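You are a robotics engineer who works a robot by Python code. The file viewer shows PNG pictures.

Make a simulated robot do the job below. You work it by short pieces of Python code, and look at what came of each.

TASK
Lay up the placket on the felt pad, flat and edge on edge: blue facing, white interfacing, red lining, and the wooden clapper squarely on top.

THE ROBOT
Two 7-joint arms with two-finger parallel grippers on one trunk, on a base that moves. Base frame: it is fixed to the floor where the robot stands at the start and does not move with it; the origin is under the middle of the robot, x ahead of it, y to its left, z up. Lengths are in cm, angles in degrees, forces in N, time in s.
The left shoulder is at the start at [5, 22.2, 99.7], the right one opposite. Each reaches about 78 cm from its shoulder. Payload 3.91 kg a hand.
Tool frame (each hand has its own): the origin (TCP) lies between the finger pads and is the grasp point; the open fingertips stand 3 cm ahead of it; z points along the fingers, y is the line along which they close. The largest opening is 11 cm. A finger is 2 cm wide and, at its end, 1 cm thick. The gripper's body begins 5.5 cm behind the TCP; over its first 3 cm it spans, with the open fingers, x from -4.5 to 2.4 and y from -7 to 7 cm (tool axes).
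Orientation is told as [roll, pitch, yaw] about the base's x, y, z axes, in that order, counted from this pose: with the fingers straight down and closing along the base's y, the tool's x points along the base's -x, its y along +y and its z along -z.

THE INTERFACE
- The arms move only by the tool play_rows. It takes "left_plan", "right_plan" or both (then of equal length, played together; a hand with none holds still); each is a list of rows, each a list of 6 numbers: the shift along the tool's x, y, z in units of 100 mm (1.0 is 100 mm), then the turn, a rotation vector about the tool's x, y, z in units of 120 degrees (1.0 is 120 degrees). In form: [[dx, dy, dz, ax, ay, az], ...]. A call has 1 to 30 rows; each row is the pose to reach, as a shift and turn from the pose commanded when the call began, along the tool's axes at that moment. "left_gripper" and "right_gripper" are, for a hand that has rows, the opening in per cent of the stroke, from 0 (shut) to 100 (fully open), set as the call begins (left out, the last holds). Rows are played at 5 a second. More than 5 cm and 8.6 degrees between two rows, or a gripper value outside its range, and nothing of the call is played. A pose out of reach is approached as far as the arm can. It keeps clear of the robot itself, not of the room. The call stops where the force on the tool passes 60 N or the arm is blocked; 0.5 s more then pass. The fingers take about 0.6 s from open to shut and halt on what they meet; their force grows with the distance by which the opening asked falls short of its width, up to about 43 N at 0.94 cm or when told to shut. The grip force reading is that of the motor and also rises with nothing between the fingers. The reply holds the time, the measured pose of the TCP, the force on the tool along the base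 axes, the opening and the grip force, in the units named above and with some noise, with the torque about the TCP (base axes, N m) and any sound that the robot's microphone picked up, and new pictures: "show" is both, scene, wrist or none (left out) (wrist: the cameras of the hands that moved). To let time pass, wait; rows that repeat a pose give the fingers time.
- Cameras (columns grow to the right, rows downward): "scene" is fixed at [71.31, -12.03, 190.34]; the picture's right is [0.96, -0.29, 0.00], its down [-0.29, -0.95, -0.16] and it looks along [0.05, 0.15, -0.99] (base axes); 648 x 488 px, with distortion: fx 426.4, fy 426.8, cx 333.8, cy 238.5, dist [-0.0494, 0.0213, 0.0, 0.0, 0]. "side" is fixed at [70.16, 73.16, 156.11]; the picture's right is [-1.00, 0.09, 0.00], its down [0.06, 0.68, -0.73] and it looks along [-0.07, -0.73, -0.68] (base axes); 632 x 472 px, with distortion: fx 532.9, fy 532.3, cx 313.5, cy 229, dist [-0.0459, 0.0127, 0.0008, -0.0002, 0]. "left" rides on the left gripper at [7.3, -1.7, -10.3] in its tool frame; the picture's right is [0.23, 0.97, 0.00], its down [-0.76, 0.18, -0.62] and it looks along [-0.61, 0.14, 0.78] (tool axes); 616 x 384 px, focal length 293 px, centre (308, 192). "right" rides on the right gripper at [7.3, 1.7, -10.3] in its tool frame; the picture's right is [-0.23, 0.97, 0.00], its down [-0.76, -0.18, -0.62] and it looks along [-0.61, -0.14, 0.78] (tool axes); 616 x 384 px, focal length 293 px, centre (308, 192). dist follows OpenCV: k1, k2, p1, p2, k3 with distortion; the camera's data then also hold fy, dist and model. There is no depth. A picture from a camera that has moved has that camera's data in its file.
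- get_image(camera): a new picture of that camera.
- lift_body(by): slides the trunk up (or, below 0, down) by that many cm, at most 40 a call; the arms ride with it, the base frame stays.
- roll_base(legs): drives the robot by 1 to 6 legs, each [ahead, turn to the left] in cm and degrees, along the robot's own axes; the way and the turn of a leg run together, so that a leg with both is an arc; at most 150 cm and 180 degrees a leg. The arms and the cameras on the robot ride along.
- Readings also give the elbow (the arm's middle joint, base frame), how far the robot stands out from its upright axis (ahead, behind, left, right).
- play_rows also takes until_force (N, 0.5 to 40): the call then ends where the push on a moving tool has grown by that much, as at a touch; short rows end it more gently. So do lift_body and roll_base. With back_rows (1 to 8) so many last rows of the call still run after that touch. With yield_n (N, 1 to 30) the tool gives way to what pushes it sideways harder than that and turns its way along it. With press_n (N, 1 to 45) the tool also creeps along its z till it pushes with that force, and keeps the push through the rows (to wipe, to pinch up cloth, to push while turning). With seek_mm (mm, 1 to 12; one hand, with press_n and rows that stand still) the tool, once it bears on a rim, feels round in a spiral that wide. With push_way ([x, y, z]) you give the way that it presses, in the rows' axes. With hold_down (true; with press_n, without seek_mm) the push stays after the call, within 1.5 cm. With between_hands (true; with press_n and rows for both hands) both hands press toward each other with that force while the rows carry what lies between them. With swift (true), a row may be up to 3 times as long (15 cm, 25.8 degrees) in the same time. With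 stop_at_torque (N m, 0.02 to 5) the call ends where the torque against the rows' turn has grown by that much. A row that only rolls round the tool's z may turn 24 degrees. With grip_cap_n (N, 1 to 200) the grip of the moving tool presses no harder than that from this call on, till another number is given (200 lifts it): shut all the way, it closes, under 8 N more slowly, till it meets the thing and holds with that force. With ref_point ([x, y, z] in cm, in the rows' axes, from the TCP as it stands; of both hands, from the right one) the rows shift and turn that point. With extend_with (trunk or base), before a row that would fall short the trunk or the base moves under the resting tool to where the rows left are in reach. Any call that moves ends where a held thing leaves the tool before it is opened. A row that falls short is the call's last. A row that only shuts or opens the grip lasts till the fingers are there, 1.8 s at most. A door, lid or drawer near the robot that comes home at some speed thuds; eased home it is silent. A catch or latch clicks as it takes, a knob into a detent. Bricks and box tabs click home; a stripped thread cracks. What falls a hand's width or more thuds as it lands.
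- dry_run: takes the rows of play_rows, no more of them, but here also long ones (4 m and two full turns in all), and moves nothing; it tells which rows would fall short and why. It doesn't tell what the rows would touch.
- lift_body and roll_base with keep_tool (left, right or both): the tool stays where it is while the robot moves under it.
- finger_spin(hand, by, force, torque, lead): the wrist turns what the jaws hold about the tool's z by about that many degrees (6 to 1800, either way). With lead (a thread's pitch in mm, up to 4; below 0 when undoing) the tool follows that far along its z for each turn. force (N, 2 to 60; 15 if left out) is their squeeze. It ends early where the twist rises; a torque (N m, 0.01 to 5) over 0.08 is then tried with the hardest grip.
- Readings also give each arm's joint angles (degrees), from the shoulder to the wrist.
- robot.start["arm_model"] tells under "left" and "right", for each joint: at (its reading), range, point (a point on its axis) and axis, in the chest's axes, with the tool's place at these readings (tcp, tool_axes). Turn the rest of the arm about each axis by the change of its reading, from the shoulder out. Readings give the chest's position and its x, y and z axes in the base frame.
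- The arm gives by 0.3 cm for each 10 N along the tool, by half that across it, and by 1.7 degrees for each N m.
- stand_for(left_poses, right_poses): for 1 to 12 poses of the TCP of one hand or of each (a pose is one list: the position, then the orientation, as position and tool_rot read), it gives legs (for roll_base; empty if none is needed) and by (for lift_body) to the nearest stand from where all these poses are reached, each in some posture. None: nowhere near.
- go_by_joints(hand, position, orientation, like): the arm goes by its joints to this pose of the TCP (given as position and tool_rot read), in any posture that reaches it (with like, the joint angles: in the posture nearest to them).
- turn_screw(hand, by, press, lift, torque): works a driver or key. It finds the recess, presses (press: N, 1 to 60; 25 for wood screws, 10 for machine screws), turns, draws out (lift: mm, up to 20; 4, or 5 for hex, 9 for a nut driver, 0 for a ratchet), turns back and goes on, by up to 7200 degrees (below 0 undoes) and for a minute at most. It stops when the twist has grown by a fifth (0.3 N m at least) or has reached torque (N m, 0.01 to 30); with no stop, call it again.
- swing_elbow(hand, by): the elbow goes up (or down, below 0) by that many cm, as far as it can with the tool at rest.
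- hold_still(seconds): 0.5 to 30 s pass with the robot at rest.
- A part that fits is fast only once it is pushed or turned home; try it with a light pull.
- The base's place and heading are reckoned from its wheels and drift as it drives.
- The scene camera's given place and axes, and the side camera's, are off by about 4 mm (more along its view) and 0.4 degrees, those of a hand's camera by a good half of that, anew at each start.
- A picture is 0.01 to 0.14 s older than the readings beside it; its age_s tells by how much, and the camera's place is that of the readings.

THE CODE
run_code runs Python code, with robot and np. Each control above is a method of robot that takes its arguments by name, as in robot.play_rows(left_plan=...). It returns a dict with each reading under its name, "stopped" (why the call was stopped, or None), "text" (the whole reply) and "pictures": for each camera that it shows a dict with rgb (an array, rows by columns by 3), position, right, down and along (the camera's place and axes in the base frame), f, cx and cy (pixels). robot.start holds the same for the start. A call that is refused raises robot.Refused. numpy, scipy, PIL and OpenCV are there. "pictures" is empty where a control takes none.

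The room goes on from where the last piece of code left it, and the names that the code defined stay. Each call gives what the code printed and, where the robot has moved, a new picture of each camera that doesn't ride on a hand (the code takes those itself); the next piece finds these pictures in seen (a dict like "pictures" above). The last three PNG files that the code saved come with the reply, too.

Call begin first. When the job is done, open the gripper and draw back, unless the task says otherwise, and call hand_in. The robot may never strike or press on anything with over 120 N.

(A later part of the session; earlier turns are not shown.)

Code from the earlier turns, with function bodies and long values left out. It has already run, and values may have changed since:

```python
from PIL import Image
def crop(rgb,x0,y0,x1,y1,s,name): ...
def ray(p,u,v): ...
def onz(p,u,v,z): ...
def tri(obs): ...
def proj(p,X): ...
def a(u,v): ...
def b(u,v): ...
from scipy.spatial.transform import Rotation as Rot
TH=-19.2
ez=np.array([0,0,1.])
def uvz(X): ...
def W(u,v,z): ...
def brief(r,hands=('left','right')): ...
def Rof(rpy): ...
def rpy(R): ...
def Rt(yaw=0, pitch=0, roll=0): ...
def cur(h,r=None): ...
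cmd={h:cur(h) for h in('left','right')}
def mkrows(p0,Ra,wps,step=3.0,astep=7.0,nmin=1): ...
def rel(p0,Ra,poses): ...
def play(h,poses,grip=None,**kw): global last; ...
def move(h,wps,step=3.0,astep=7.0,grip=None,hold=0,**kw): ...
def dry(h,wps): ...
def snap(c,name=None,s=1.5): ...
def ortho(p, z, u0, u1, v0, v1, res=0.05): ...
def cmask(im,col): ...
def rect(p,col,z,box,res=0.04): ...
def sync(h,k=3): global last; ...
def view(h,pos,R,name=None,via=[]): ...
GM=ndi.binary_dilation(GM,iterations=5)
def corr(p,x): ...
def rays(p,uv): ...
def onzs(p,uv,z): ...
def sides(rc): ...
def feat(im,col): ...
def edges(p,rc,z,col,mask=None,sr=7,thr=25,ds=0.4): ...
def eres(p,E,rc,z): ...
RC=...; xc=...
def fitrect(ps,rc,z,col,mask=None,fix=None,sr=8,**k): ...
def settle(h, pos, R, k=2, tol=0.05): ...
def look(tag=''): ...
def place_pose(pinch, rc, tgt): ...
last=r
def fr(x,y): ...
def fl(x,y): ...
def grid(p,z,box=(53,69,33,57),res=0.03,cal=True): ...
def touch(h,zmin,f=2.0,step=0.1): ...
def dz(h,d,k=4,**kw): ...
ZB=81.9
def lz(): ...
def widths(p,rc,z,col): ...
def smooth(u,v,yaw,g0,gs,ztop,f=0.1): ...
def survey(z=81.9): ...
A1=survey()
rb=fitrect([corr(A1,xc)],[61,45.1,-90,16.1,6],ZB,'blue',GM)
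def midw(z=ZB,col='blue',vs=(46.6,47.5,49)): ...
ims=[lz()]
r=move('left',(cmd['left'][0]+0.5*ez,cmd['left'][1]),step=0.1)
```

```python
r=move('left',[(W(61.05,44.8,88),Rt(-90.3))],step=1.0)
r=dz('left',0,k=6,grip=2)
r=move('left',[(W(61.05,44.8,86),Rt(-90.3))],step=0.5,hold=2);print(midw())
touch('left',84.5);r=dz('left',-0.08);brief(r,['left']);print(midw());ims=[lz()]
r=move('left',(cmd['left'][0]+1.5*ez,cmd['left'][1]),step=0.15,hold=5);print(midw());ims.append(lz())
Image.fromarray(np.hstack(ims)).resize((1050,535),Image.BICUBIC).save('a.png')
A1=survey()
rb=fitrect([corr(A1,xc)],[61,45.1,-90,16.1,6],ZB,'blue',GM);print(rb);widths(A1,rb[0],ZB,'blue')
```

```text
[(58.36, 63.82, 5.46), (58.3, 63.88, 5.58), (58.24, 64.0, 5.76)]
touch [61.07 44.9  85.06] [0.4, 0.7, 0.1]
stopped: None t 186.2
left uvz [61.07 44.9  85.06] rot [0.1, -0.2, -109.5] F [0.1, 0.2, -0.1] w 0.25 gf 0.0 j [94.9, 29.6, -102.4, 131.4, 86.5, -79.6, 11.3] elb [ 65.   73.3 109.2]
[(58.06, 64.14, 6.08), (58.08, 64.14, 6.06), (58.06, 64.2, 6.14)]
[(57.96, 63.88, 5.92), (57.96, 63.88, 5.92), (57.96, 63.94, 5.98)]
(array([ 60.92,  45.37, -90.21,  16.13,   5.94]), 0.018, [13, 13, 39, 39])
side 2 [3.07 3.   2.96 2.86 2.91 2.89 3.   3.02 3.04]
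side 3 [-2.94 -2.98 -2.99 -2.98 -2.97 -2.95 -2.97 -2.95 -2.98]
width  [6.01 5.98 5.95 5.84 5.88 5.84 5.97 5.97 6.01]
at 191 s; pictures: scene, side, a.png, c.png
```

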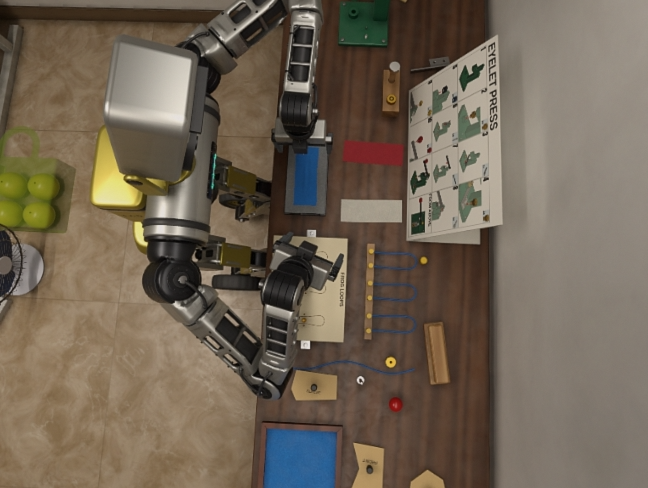

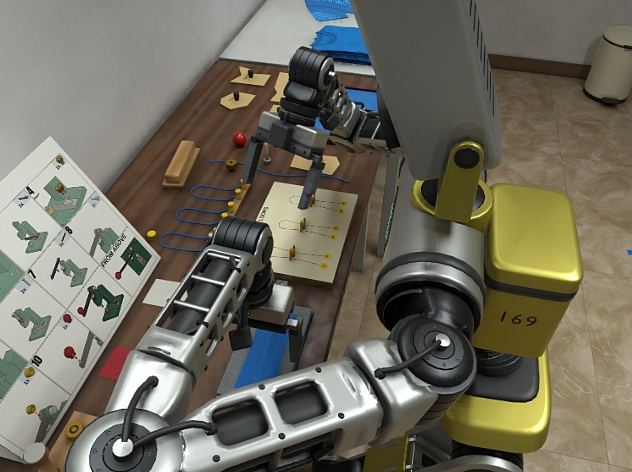

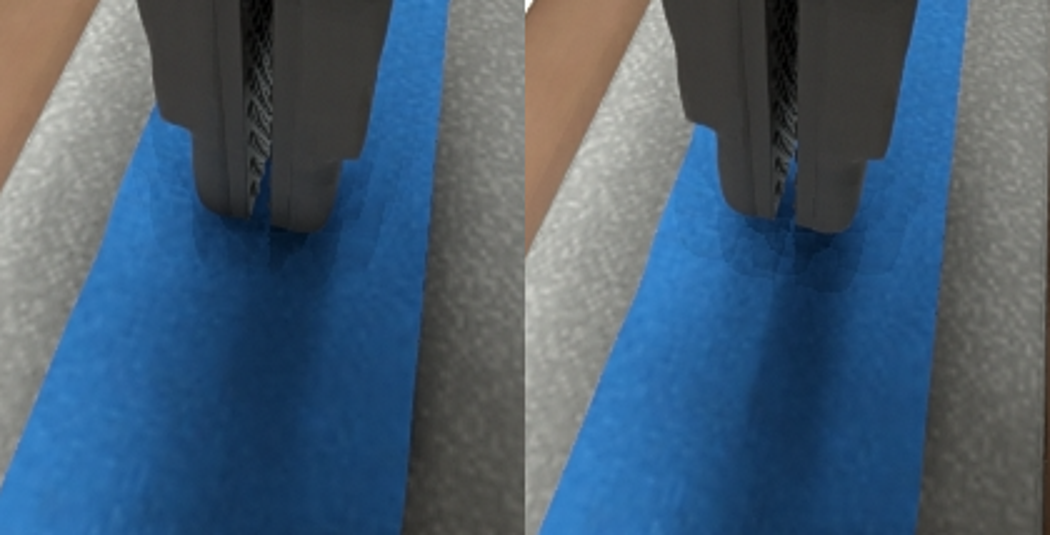

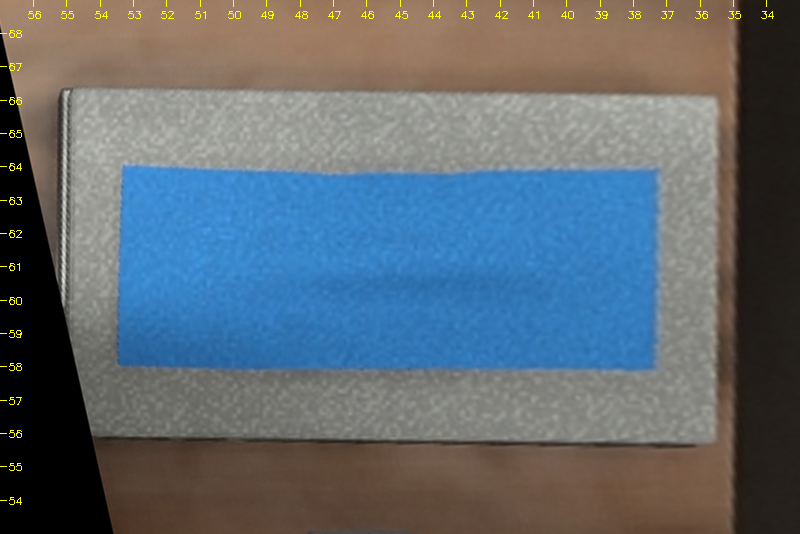

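```python
r=move('left',[(W(60.95,45.0,88),Rt(-90.3))],step=1.5,grip=1,hold=3)
r=move('left',[(W(60.95,45.0,85.7),Rt(-90.3))],step=0.5,hold=2)
touch('left',84.5)
r=dz('left',-0.2);r=dz('left',-0.2,k=15);brief(r,['left']);print(midw())
r=move('left',(cmd['left'][0]+1.5*ez,cmd['left'][1]),step=0.15,hold=5);print(midw())
A1=survey()
rb=fitrect([corr(A1,xc)],[61,45.1,-90,16.1,6],ZB,'blue',GM);print(rb);widths(A1,rb[0],ZB,'blue')
print(fitrect([corr(A1,xc)],[60.95,45.15,-90.6,19.6,10.6],81.75,'gray',GM,sr=4))
Wv=view('left',W(73,37,92),Rt(1),'a.png',via=[(W(68,42,93),Rt(-45))]);brief(last)
rw=fitrect([corr(Wv,xc)],RC['white'],80.2,'white',GM);print(rw)
```

```text
touch [60.81 45.   84.94] [0.4, 0.9, 0.1]
stopped: None t 201.5
left uvz [60.82 44.97 84.92] rot [0.2, -0.1, -109.5] F [-0.5, 1.4, 8.2] w 0.64 gf 12.1 j [95.0, 29.9, -102.2, 132.0, 86.6, -79.8, 11.6] elb [ 64.7  72.9 109. ]
[(59.1, 62.9, 3.8), (58.96, 63.08, 4.12), (58.76, 63.38, 4.62)]
[(59.62, 62.54, 2.92), (59.48, 62.88, 3.4), (59.2, 63.5, 4.3)]
(array([ 60.9 ,  45.73, -93.28,  16.24,   5.55]), 0.091, [12, 12, 38, 38])
side 2 [3.05 2.92 2.74 2.54 2.49 2.45 2.75 2.92 3.03]
side 3 [-2.86 -2.85 -2.79 -2.65 -2.59 -2.62 -2.74 -2.84 -2.9 ]
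width  [5.91 5.77 5.53 5.19 5.08 5.08 5.49 5.76 5.93]
(array([ 61.03,  45.35, -90.66,  19.7 ,  10.5 ]), 0.005, [0, 8, 47, 45])
stopped: None t 210.6
left uvz [72.83 37.04 91.92] rot [0.0, 0.0, -18.1] F [-0.3, 0.0, 1.0] w 11.0 gf 0.0 j [104.5, 13.4, -99.7, 96.4, 103.5, -82.4, 82.0] elb [ 66.5  64.9 114.4]
right uvz [64.49 23.19 99.66] rot [-0.4, -30.6, 50.0] F [0.1, 0.2, 0.3] w 11.0 gf 0.0 j [48.7, 41.5, -17.3, 138.3, -87.2, 109.3, -171.8] elb [56.1 -3.8 93.8]
(array([78.4 , 37.05,  1.15, 16.27,  6.11]), 0.02, [13, 13, 39, 39])
at 211 s; pictures: scene, side, c.png, a.png
```

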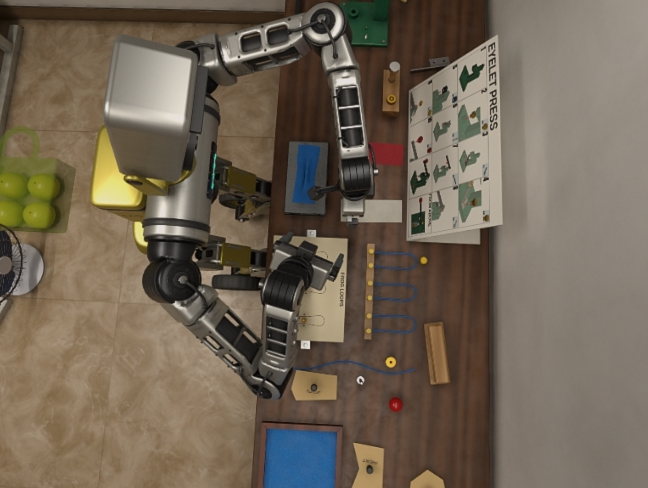

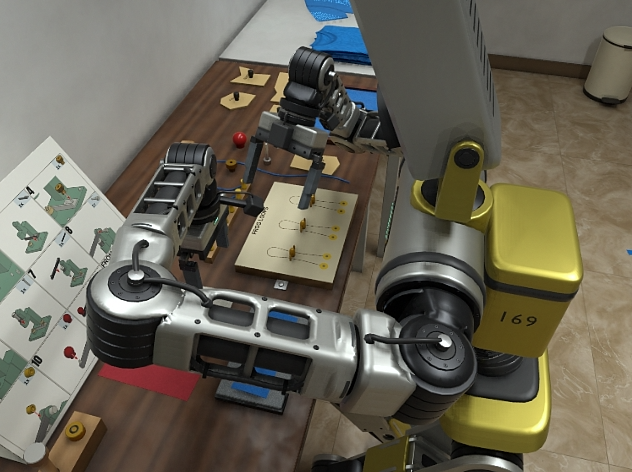

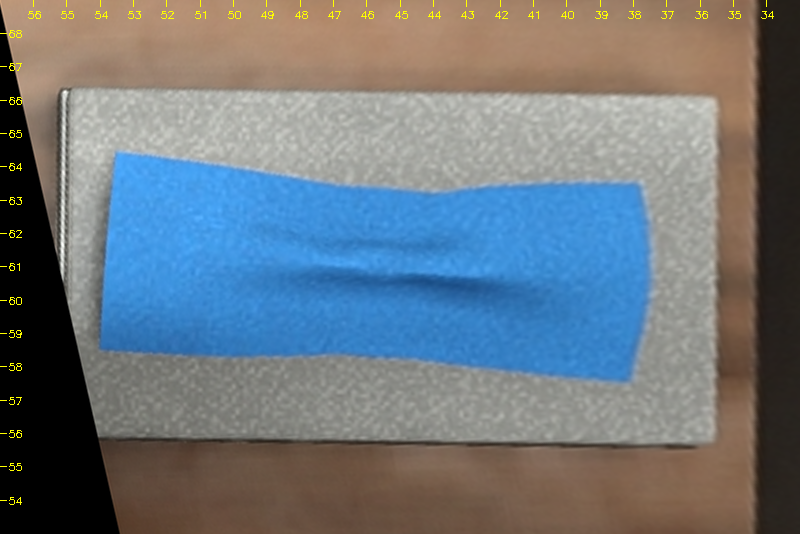

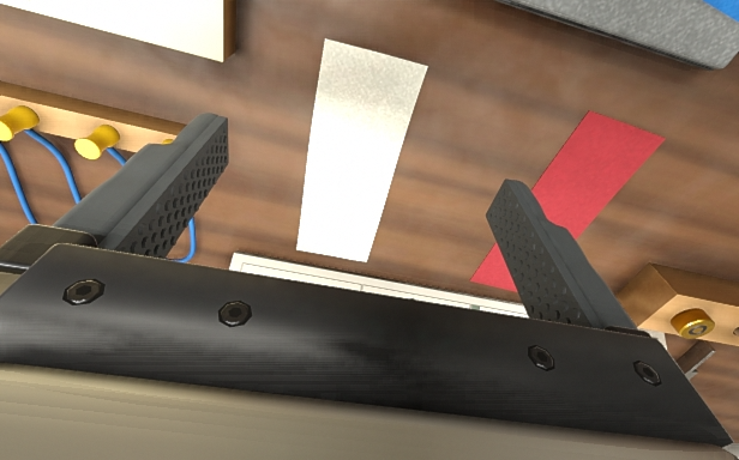

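```python
def setgrip(h,g):
    r=dz(h,0,k=4,grip=g,grip_cap_n=200)
    for i in range(6):
        if abs(r[h+'_grip_width']-g*0.11)<0.15: break
        r=dz(h,0,k=3)
    print('grip',r[h+'_grip_width']);return r
r=move('left',[(W(66,43,92),Rt(-45)),(W(60.9,45.3,90),Rt(-93))],step=2)
setgrip('left',1.5)
r=move('left',[(W(60.9,45.3,86.8),Rt(-93))],step=1,hold=2);print(midw())
r=move('left',[(W(60.9,45.3,85.4),Rt(-93))],step=0.15,hold=2);print(midw());ims=[lz()]
touch('left',84.5,f=2.5)
r=dz('left',-0.15);r=dz('left',-0.15,k=15);brief(r,['left']);print(midw());ims.append(lz())
r=move('left',(cmd['left'][0]+1.5*ez,cmd['left'][1]),step=0.15,hold=5);print(midw());ims.append(lz())
Image.fromarray(np.hstack(ims)).resize((1575,535),Image.BICUBIC).save('a.png')
A1=survey()
rb=fitrect([corr(A1,xc)],[61,45.5,-92,16.1,6],ZB,'blue',GM);print(rb);widths(A1,rb[0],ZB,'blue')
print(fitrect([corr(A1,xc)],[60.95,45.15,-90.6,19.6,10.6],81.75,'gray',GM,sr=4))
```

```text
grip 0.0
[(58.42, 63.54, 5.12), (58.4, 63.66, 5.26), (58.36, 63.94, 5.58)]
[(58.3, 63.82, 5.52), (58.26, 63.92, 5.66), (58.26, 64.1, 5.84)]
touch [60.75 45.29 85.02] [0.7, -0.3, 0.3]
stopped: None t 229.5
left uvz [60.66 45.27 84.91] rot [0.2, 0.3, -112.2] F [1.0, 2.1, 8.5] w 0.0 gf 33.3 j [95.7, 30.1, -102.7, 132.3, 86.9, -79.7, 8.9] elb [ 64.5  73.1 109.3]
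[(57.92, 63.92, 6.0), (57.92, 63.96, 6.04), (57.94, 64.1, 6.16)]
[(58.02, 63.84, 5.82), (58.0, 63.9, 5.9), (58.02, 64.04, 6.02)]
(array([ 60.73,  45.88, -92.53,  16.15,   5.9 ]), 0.026, [13, 13, 39, 39])
side 2 [3.06 3.   2.95 2.87 2.84 2.77 2.92 2.99 3.04]
side 3 [-2.96 -2.99 -2.98 -2.93 -2.88 -2.89 -2.95 -2.97 -2.97]
width  [6.02 5.99 5.93 5.8  5.72 5.66 5.87 5.96 6.02]
(array([ 60.98,  45.09, -90.61,  19.57,  10.53]), 0.006, [0, 1, 46, 46])
at 235 s; pictures: scene, side, a.png, c.png
```

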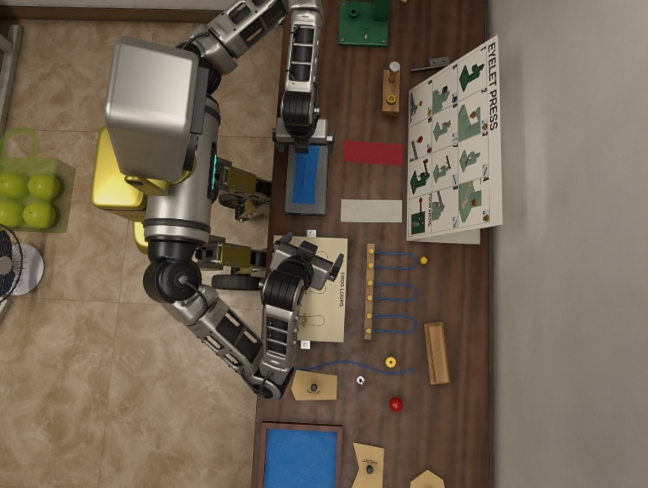

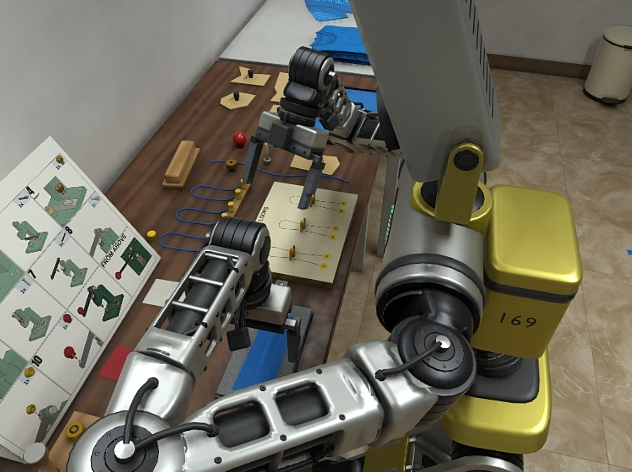

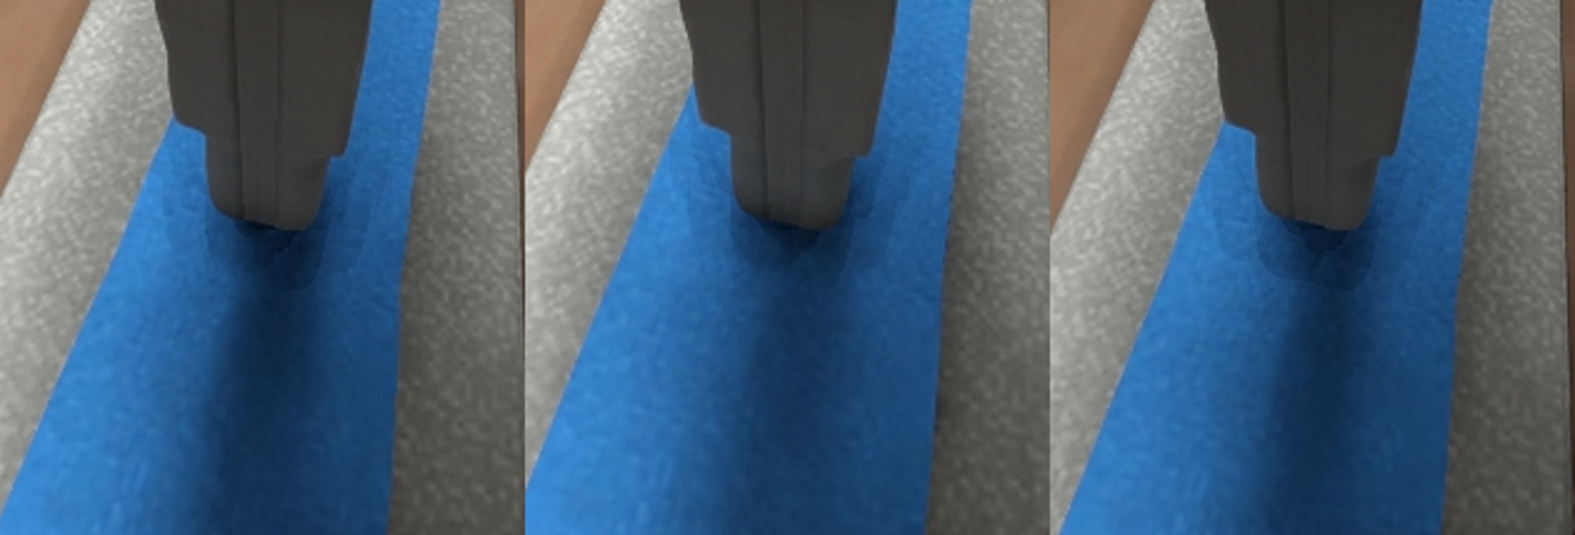

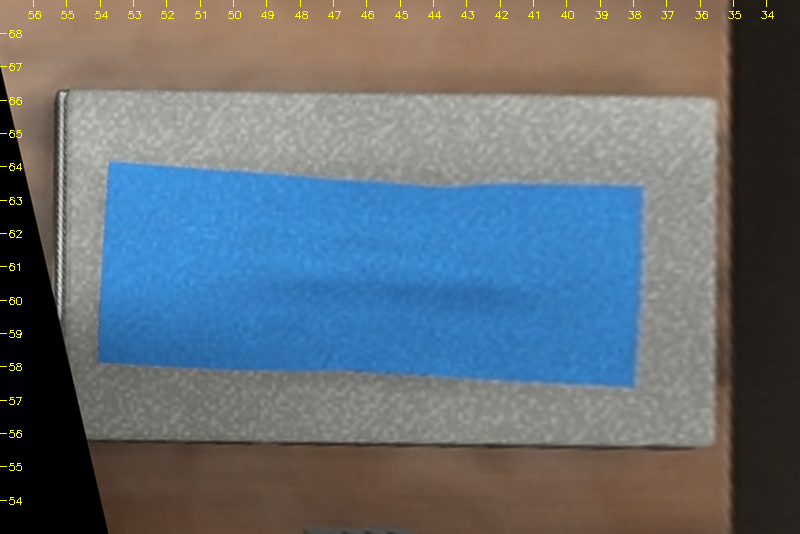

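```python
def nudge(rc,tg,ztop,f=0.1,g=0):
    move('left',[(W(rc[0],rc[1],ztop+3+5),Rt(rc[2]))],step=2)
    setgrip('left',g)
    move('left',[(W(rc[0],rc[1],ztop+3+1.2),Rt(rc[2])),],step=1,hold=2)
    touch('left',ztop+3-0.5,f=2.5)
    r=dz('left',-f);brief(r,['left'])
    p,R=cmd['left'];d=W(tg[0]-rc[0],tg[1]-rc[1],0);R2=Rot.from_euler('z',tg[2]-rc[2],degrees=True).as_matrix()@R
    r=move('left',(p+d,R2),step=0.1,astep=0.4,hold=3);brief(r,['left'])
    r=move('left',(cmd['left'][0]+1.5*ez,cmd['left'][1]),step=0.15)
nudge(rb[0],[60.95,45.2,-90.55],81.95)
A1=survey()
rb=fitrect([corr(A1,xc)],[61,45.3,-91,16.1,6],ZB,'blue',GM);print(rb);widths(A1,rb[0],ZB,'blue')
print(fitrect([corr(A1,xc)],[60.95,45.15,-90.6,19.6,10.6],81.75,'gray',GM,sr=4))
```

```text
grip 0.0
touch [60.57 45.82 85.02] [-0.5, 0.5, 1.1]
stopped: None t 242.3
left uvz [60.57 45.83 85.01] rot [-0.1, 0.0, -111.7] F [-0.3, 1.2, 2.1] w 0.0 gf 32.2 j [95.5, 31.8, -102.3, 133.3, 86.9, -80.0, 8.7] elb [ 64.2  74.2 109.3]
stopped: None t 244.6
left uvz [60.85 45.16 85.06] rot [0.1, -0.1, -109.6] F [0.8, 0.5, -0.4] w 0.0 gf 32.6 j [95.2, 30.3, -101.9, 132.1, 87.0, -80.0, 11.2] elb [ 64.7  73.4 109. ]
(array([ 61.12,  44.97, -90.85,  16.16,   5.91]), 0.027, [13, 13, 38, 38])
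side 2 [3.05 3.   2.96 2.88 2.86 2.8  2.94 3.   3.03]
side 3 [-2.97 -3.   -2.99 -2.94 -2.89 -2.9  -2.95 -2.97 -2.98]
width  [6.02 6.   5.95 5.82 5.75 5.71 5.89 5.97 6.01]
(array([ 61.15,  45.31, -90.69,  19.68,  10.52]), 0.006, [0, 10, 47, 45])
at 249 s; pictures: scene, side, c.png
```

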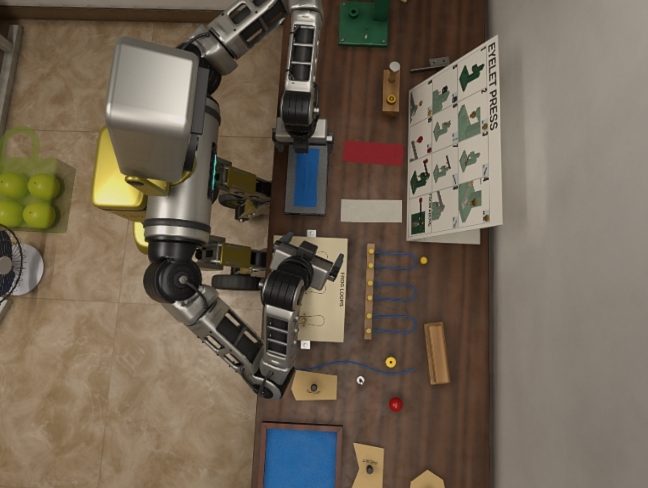

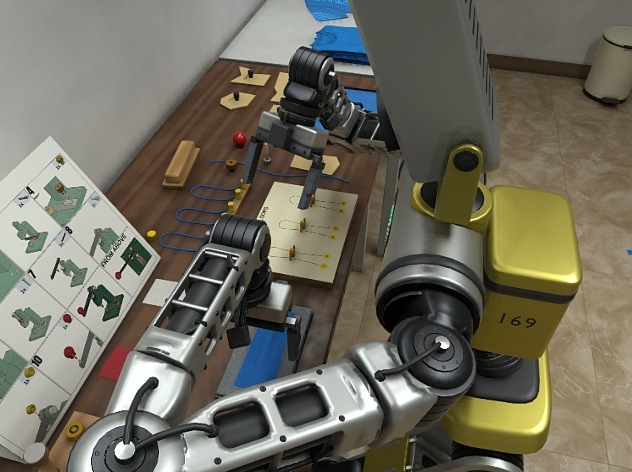

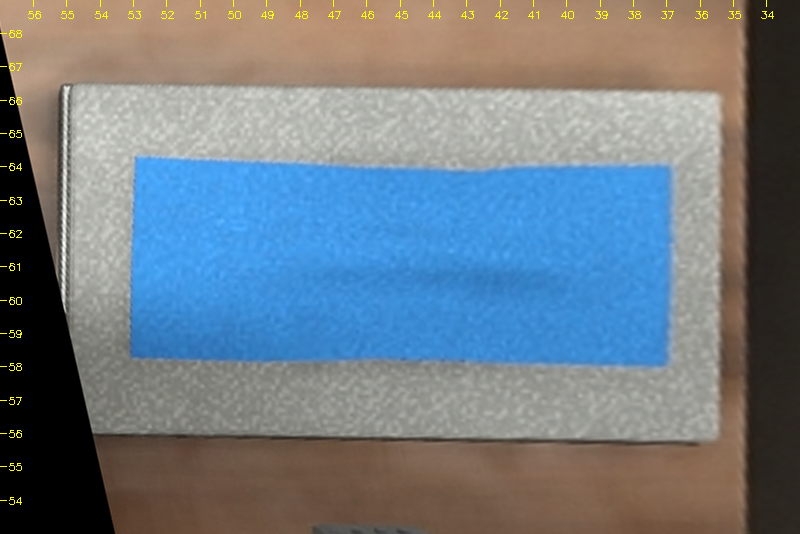

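```python
BLUE=[61.02,45.03,-90.8]
def pick(col):
    rc=RC[col]
    move('left',[(W(68,(45+rc[1])/2,93),Rt(-45))],step=2.5,grip=100)
    P1=view('left',W(rc[0]-5,rc[1],91),Rt(rc[2]))
    P2=view('left',W(rc[0],rc[1],87.3),Rt(rc[2]))
    f1=fitrect([corr(P1,xc)],rc,80.2,col,GM);f2=fitrect([corr(P2,xc)],rc,80.2,col,GM);print(f1,f2,uvz(P2['tcp'][0]).round(2))
    setgrip('left',32)
    r=move('left',[(W(rc[0],rc[1],83.9),Rt(rc[2]))],step=0.7,hold=3);brief(r,['left'])
    touch('left',82.7,f=2.5)
    r=dz('left',-0.17);brief(r,['left'])
    return r
r=pick('white')
if r['left_ft_force'][2]<3.5: r=dz('left',-0.1);brief(r,['left'])
P3=corr(robot.get_image(camera='left')['pictures']['left'],xc);pre=cur('left')
im,us,vs=ortho(P3,80.2,70,86,30,44,0.02);Image.fromarray(im).save('a.png')
r=dz('left',0,k=10,grip=0,grip_cap_n=10);brief(r,['left'])
pl,pr=look()
```

```text
(array([78.42, 37.05,  1.15, 16.14,  6.06]), 0.017, [13, 13, 38, 38]) (array([78.44, 37.11,  1.3 , 16.22,  6.06]), 0.011, [13, 0, 35, 32]) [78.22 37.   87.2 ]
grip 3.54
stopped: None t 257.6
left uvz [78.31 36.8  83.92] rot [0.0, 0.2, -18.0] F [-0.3, 1.6, 0.4] w 3.54 gf 0.2 j [96.0, 9.0, -105.6, 82.2, 98.4, -76.4, 72.5] elb [ 67.5  62.9 109.5]
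touch [78.22 36.88 83.15] [0.4, 0.1, 0.7]
stopped: None t 261.1
left uvz [78.22 36.88 83.14] rot [0.0, 0.2, -18.0] F [0.9, 0.9, 3.4] w 3.54 gf 0.0 j [95.1, 9.1, -106.0, 82.1, 97.5, -75.9, 72.5] elb [ 67.8  62.9 108.9]
stopped: None t 262.0
left uvz [78.22 36.9  83.14] rot [-0.2, 0.1, -18.0] F [-1.1, -1.7, 5.5] w 3.54 gf 0.0 j [95.1, 9.2, -105.9, 82.2, 97.4, -75.8, 72.5] elb [ 67.7  62.8 108.8]
stopped: None t 266.4
left uvz [78.24 36.88 83.14] rot [0.2, -0.3, -18.1] F [0.3, 1.1, 5.8] w 0.28 gf 9.6 j [95.1, 9.1, -106.0, 82.3, 97.1, -75.9, 72.8] elb [ 67.9  62.7 108.9]
at 266 s; pictures: scene, side, a.png, l.png, r.png
```

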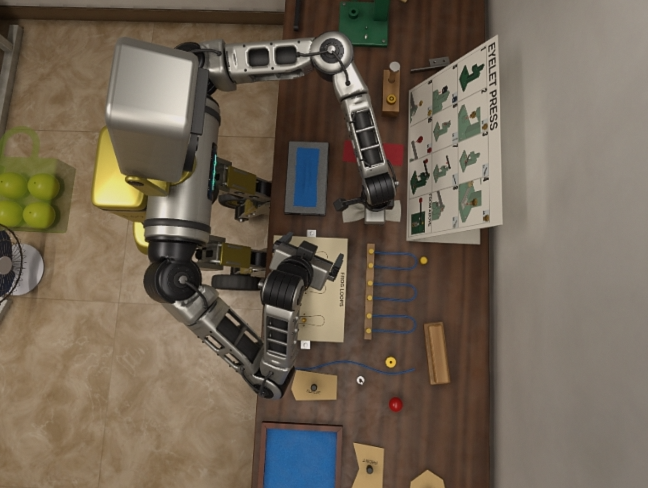

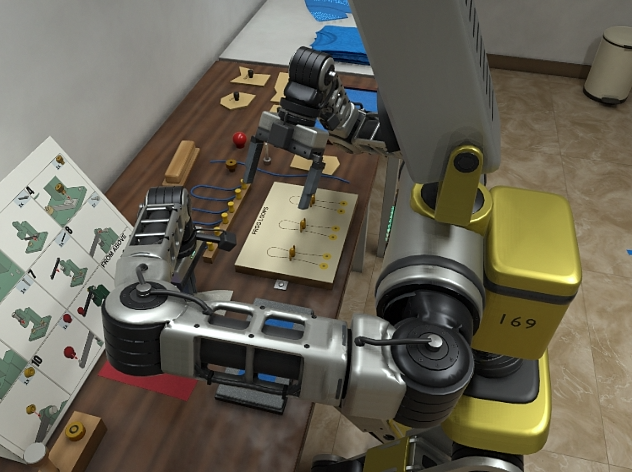

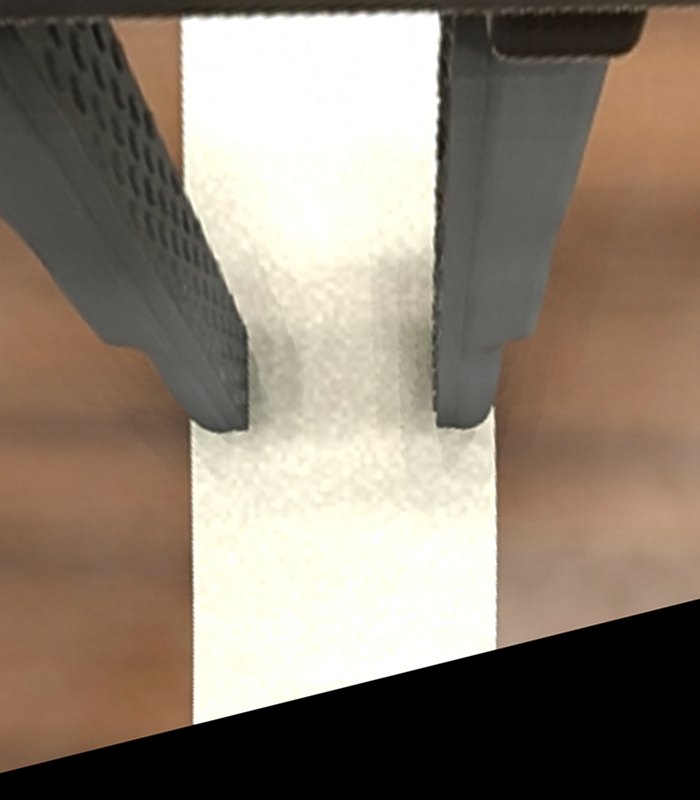

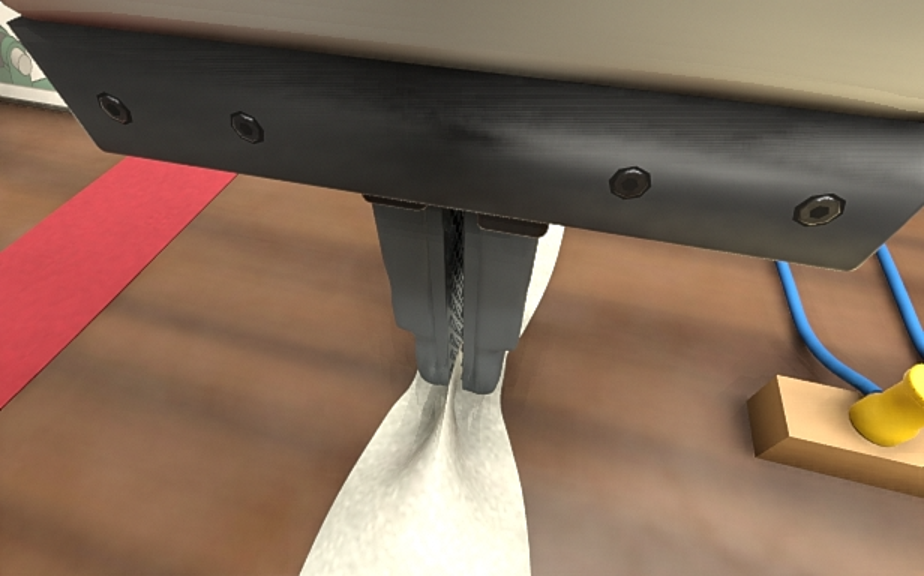

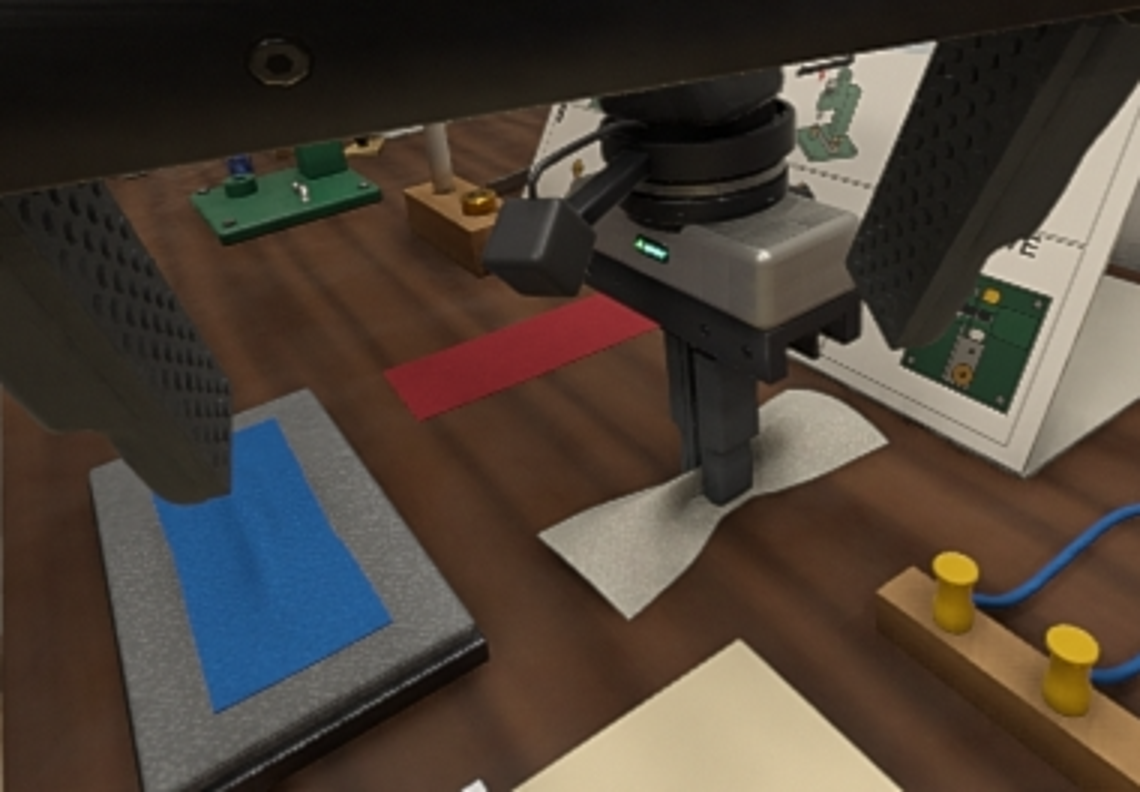

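```python
pinch=cur('left');rcw=[78.43,37.1,1.25]
q,yw=place_pose(pinch,rcw,BLUE);print(q,yw)
p,R=cmd['left']
r=move('left',(p+2*ez,R),step=0.4)
r=move('left',[(W(76,38,89.5),Rt(0)),(W(*q,89.5),Rt(yw)),(W(*q,87.6),Rt(yw))],step=1.0,astep=4,hold=3);brief(r,['left'])
pl,pr=look()
Image.fromarray(grid(pl,81.85)).save('c.png')
```

```text
[60.80977756 45.22507596] -90.95
stopped: None t 275.1
left uvz [60.55 45.07 87.69] rot [-0.2, -0.2, -110.2] F [0.1, 0.6, -0.5] w 0.28 gf 9.7 j [100.5, 30.8, -100.4, 132.9, 93.3, -80.1, 10.0] elb [ 64.1  73.4 111.5]
at 275 s; pictures: scene, side, l.png, r.png, c.png
```

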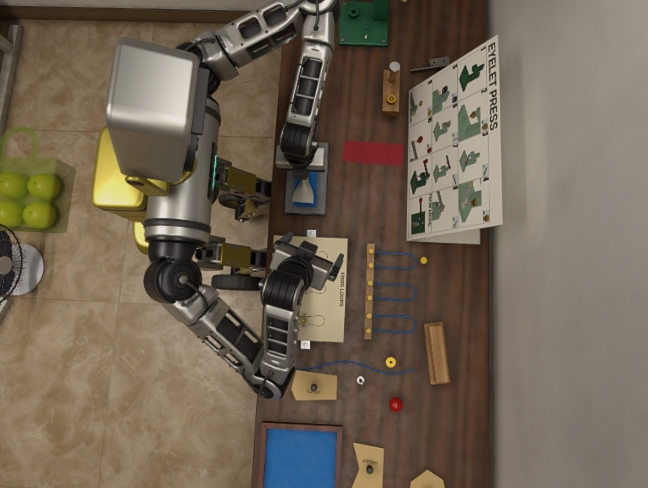

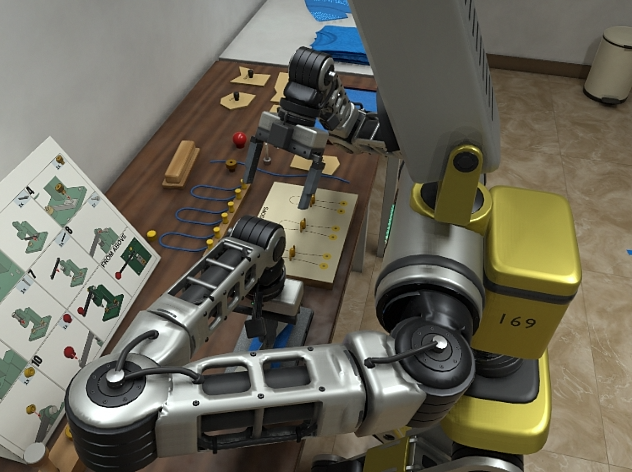

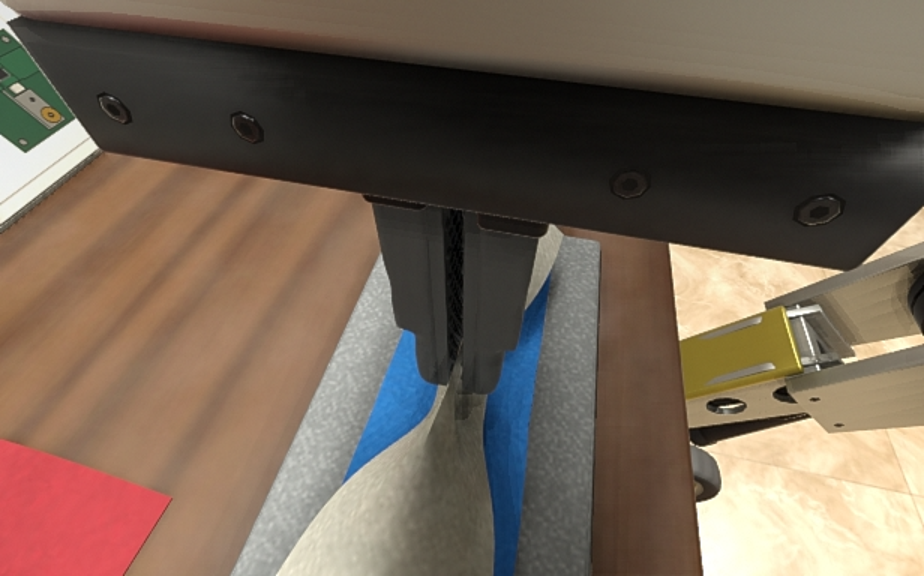

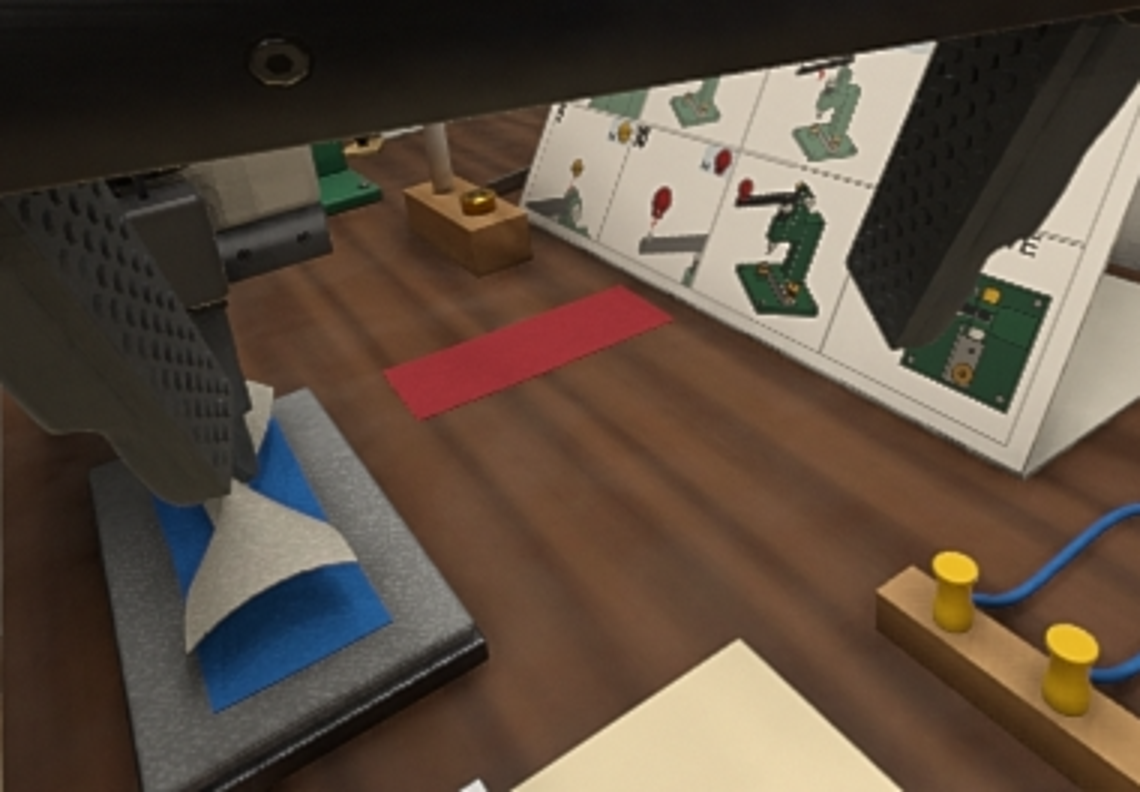

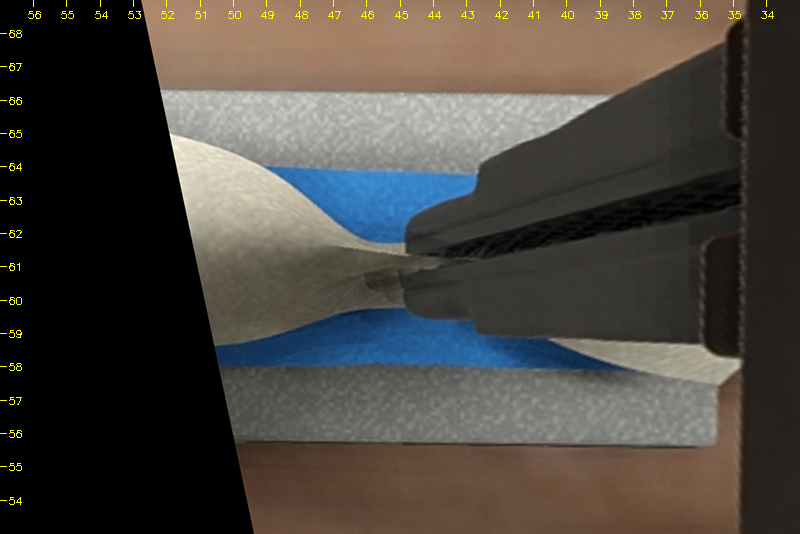

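```python
def descend(q,yw,zs,step=0.15):
    for z in zs:
        m=uvz(cur('left')[0]);p,R=cmd['left'];c=uvz(p)
        e=np.clip(0.7*(np.array(q)-m[:2]),-0.3,0.3)
        r=move('left',(W(c[0]+e[0],c[1]+e[1],z),R),step=step,hold=2)
        print(uvz(cur('left')[0]).round(2),(rpy(cur('left')[1])-[0,0,TH]).round(2),r['left_ft_force'])
q2=q+np.array([-0.05,0])
descend(q2,yw,[87.3,87.0,86.7]);ims=[lz()]
descend(q2,yw,[86.3]);ims.append(lz())
r=move('left',(cmd['left'][0]-0.5*ez,cmd['left'][1]),step=0.12,hold=2);brief(r,['left']);ims.append(lz())
Image.fromarray(np.hstack(ims)).resize((1575,535),Image.BICUBIC).save('a.png')
pl,pr=look()
```

```text
[60.82 45.3  87.26] [ -0.2  -0.2 -91. ] [0.0, 1.1, -0.9]
[60.95 45.25 87.02] [ -0.2  -0.1 -91. ] [-0.1, 0.0, -0.7]
[60.7  45.32 86.86] [ -0.2  -0.1 -91. ] [0.0, -0.1, 0.7]
[60.89 45.21 86.33] [ -0.2  -0.1 -91. ] [-0.2, 1.2, 0.0]
stopped: None t 281.0
left uvz [60.89 45.23 86.  ] rot [-0.2, -0.2, -110.2] F [0.3, 0.1, -0.4] w 0.28 gf 9.9 j [98.4, 30.5, -102.4, 132.5, 89.9, -79.0, 10.3] elb [ 64.1  73.2 110.5]
at 281 s; pictures: scene, side, a.png, l.png, r.png
```

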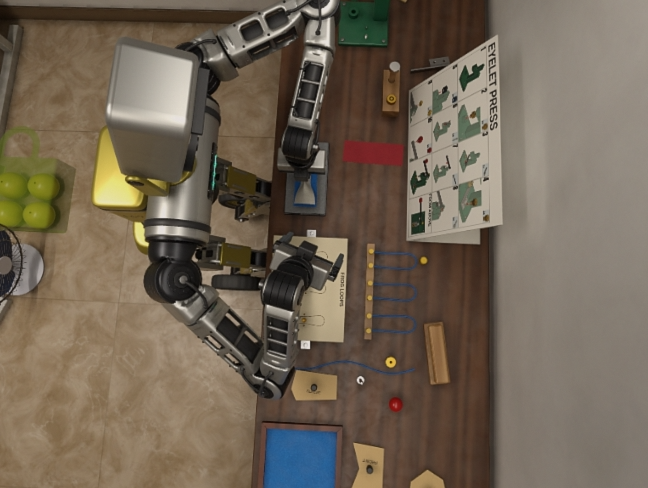

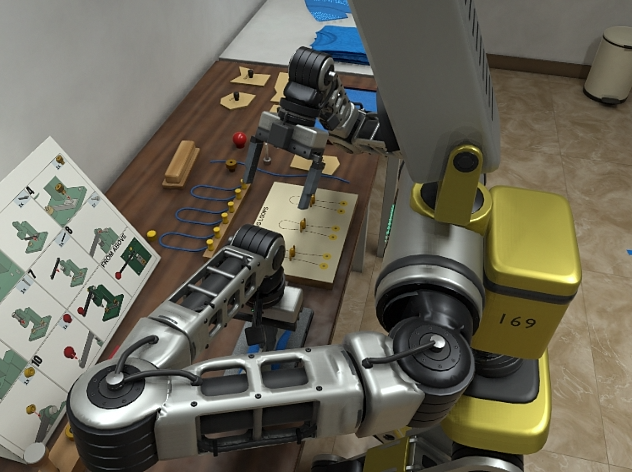

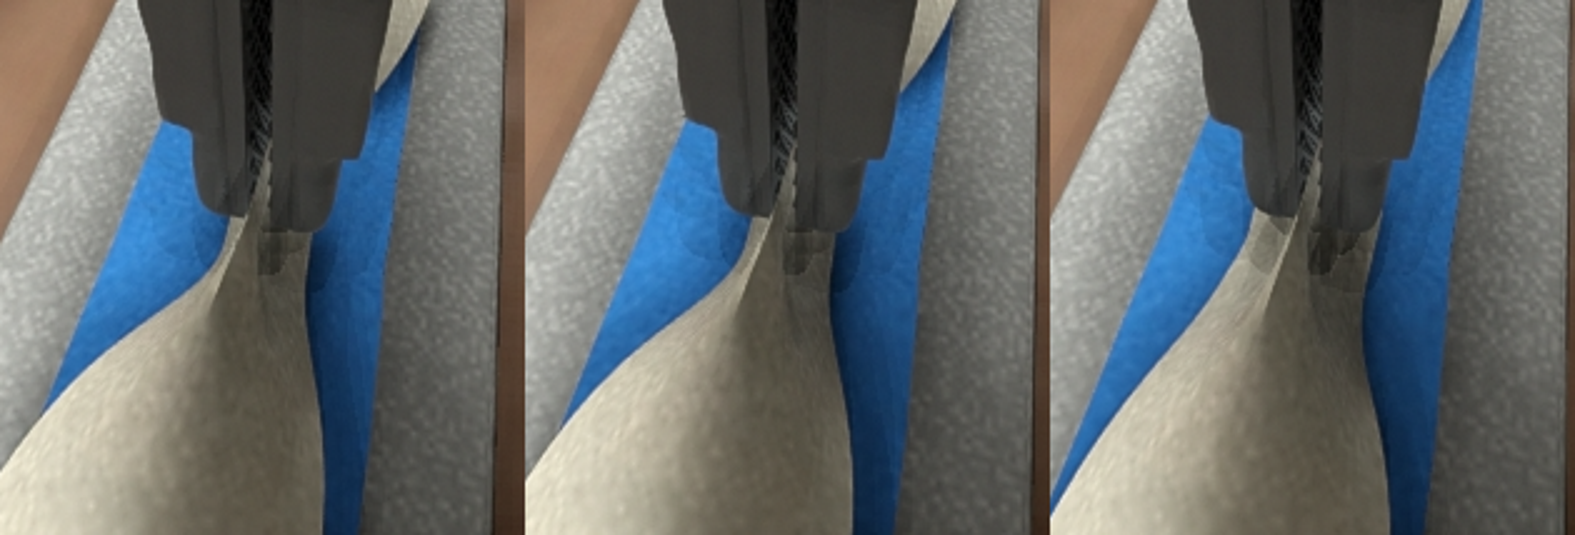

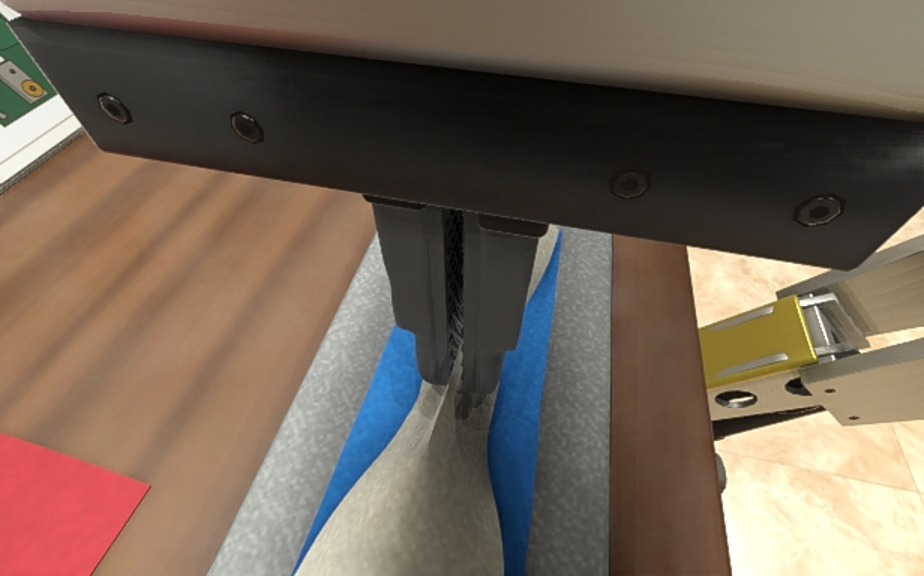

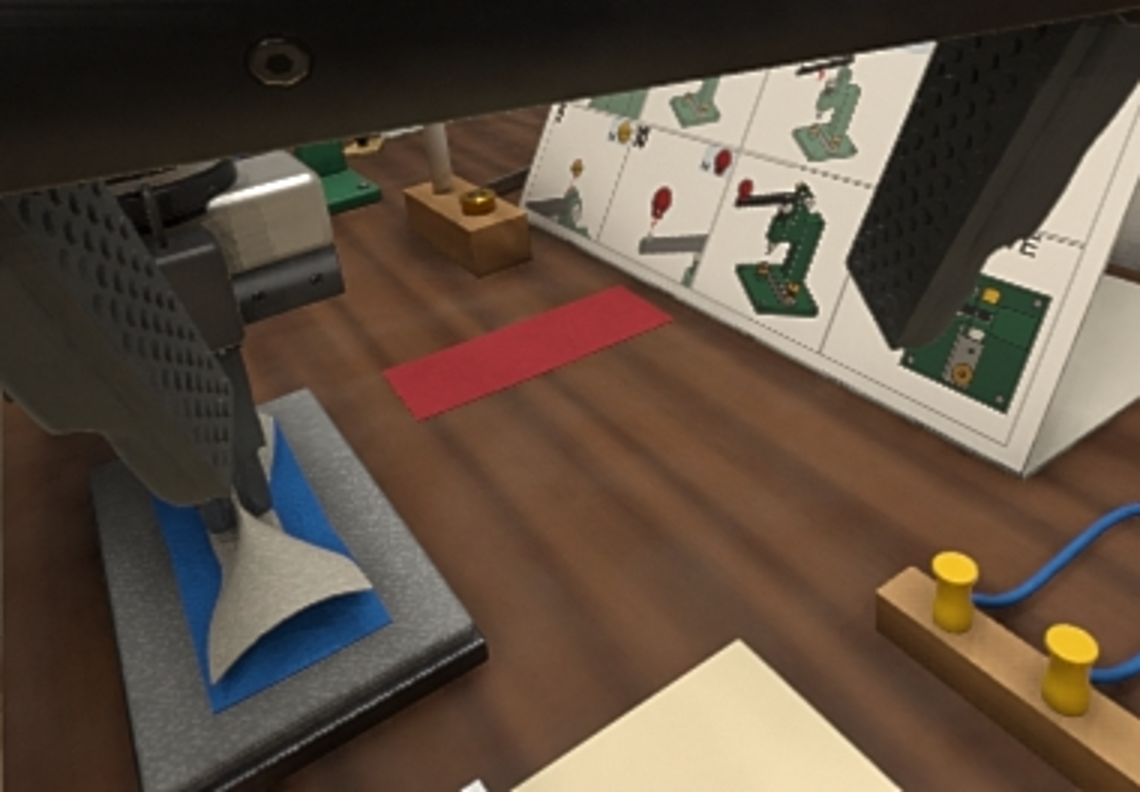

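```python
def release(zmin,g_end=33):
    touch('left',zmin,f=2.5)
    r=dz('left',-0.04);brief(r,['left']);ims=[lz()]
    for g in (8,14,20,26,g_end):
        r=dz('left',0,k=3,grip=g);print(r['left_grip_width'],r['left_ft_force'],uvz(cur('left')[0]).round(2))
        if g in(20,g_end): ims.append(lz())
    Image.fromarray(np.hstack(ims)).resize((1575,535),Image.BICUBIC).save('a.png')
    r=move('left',(cmd['left'][0]+0.5*ez,cmd['left'][1]),step=0.1)
    r=move('left',(cmd['left'][0]+1.5*ez,cmd['left'][1]),step=0.4)
release(84.6)
A1=survey(82.0)
pr=snap('right');Image.fromarray(pr['rgb'][::-1,::-1][230:384,130:300]).resize((1020,924),Image.BICUBIC).save('r.png')
```

```text
touch [60.74 45.14 85.02] [0.1, 0.0, 1.9]
stopped: None t 284.4
left uvz [60.75 45.13 85.02] rot [-0.2, -0.1, -110.2] F [-0.3, -0.6, 1.7] w 0.28 gf 10.0 j [97.2, 30.1, -103.4, 132.3, 88.1, -78.5, 10.7] elb [ 64.3  73.1 109.7]
0.78 [0.1, 0.5, 1.0] [60.74 45.12 85.01]
1.48 [0.3, 0.6, 0.7] [60.73 45.12 85.03]
2.17 [0.4, -0.6, 3.2] [60.73 45.11 85.  ]
2.88 [0.3, 0.2, 1.3] [60.73 45.11 85.03]
3.69 [0.4, -0.3, 3.0] [60.72 45.11 85.  ]
at 304 s; pictures: scene, side, a.png, c.png, r.png
```

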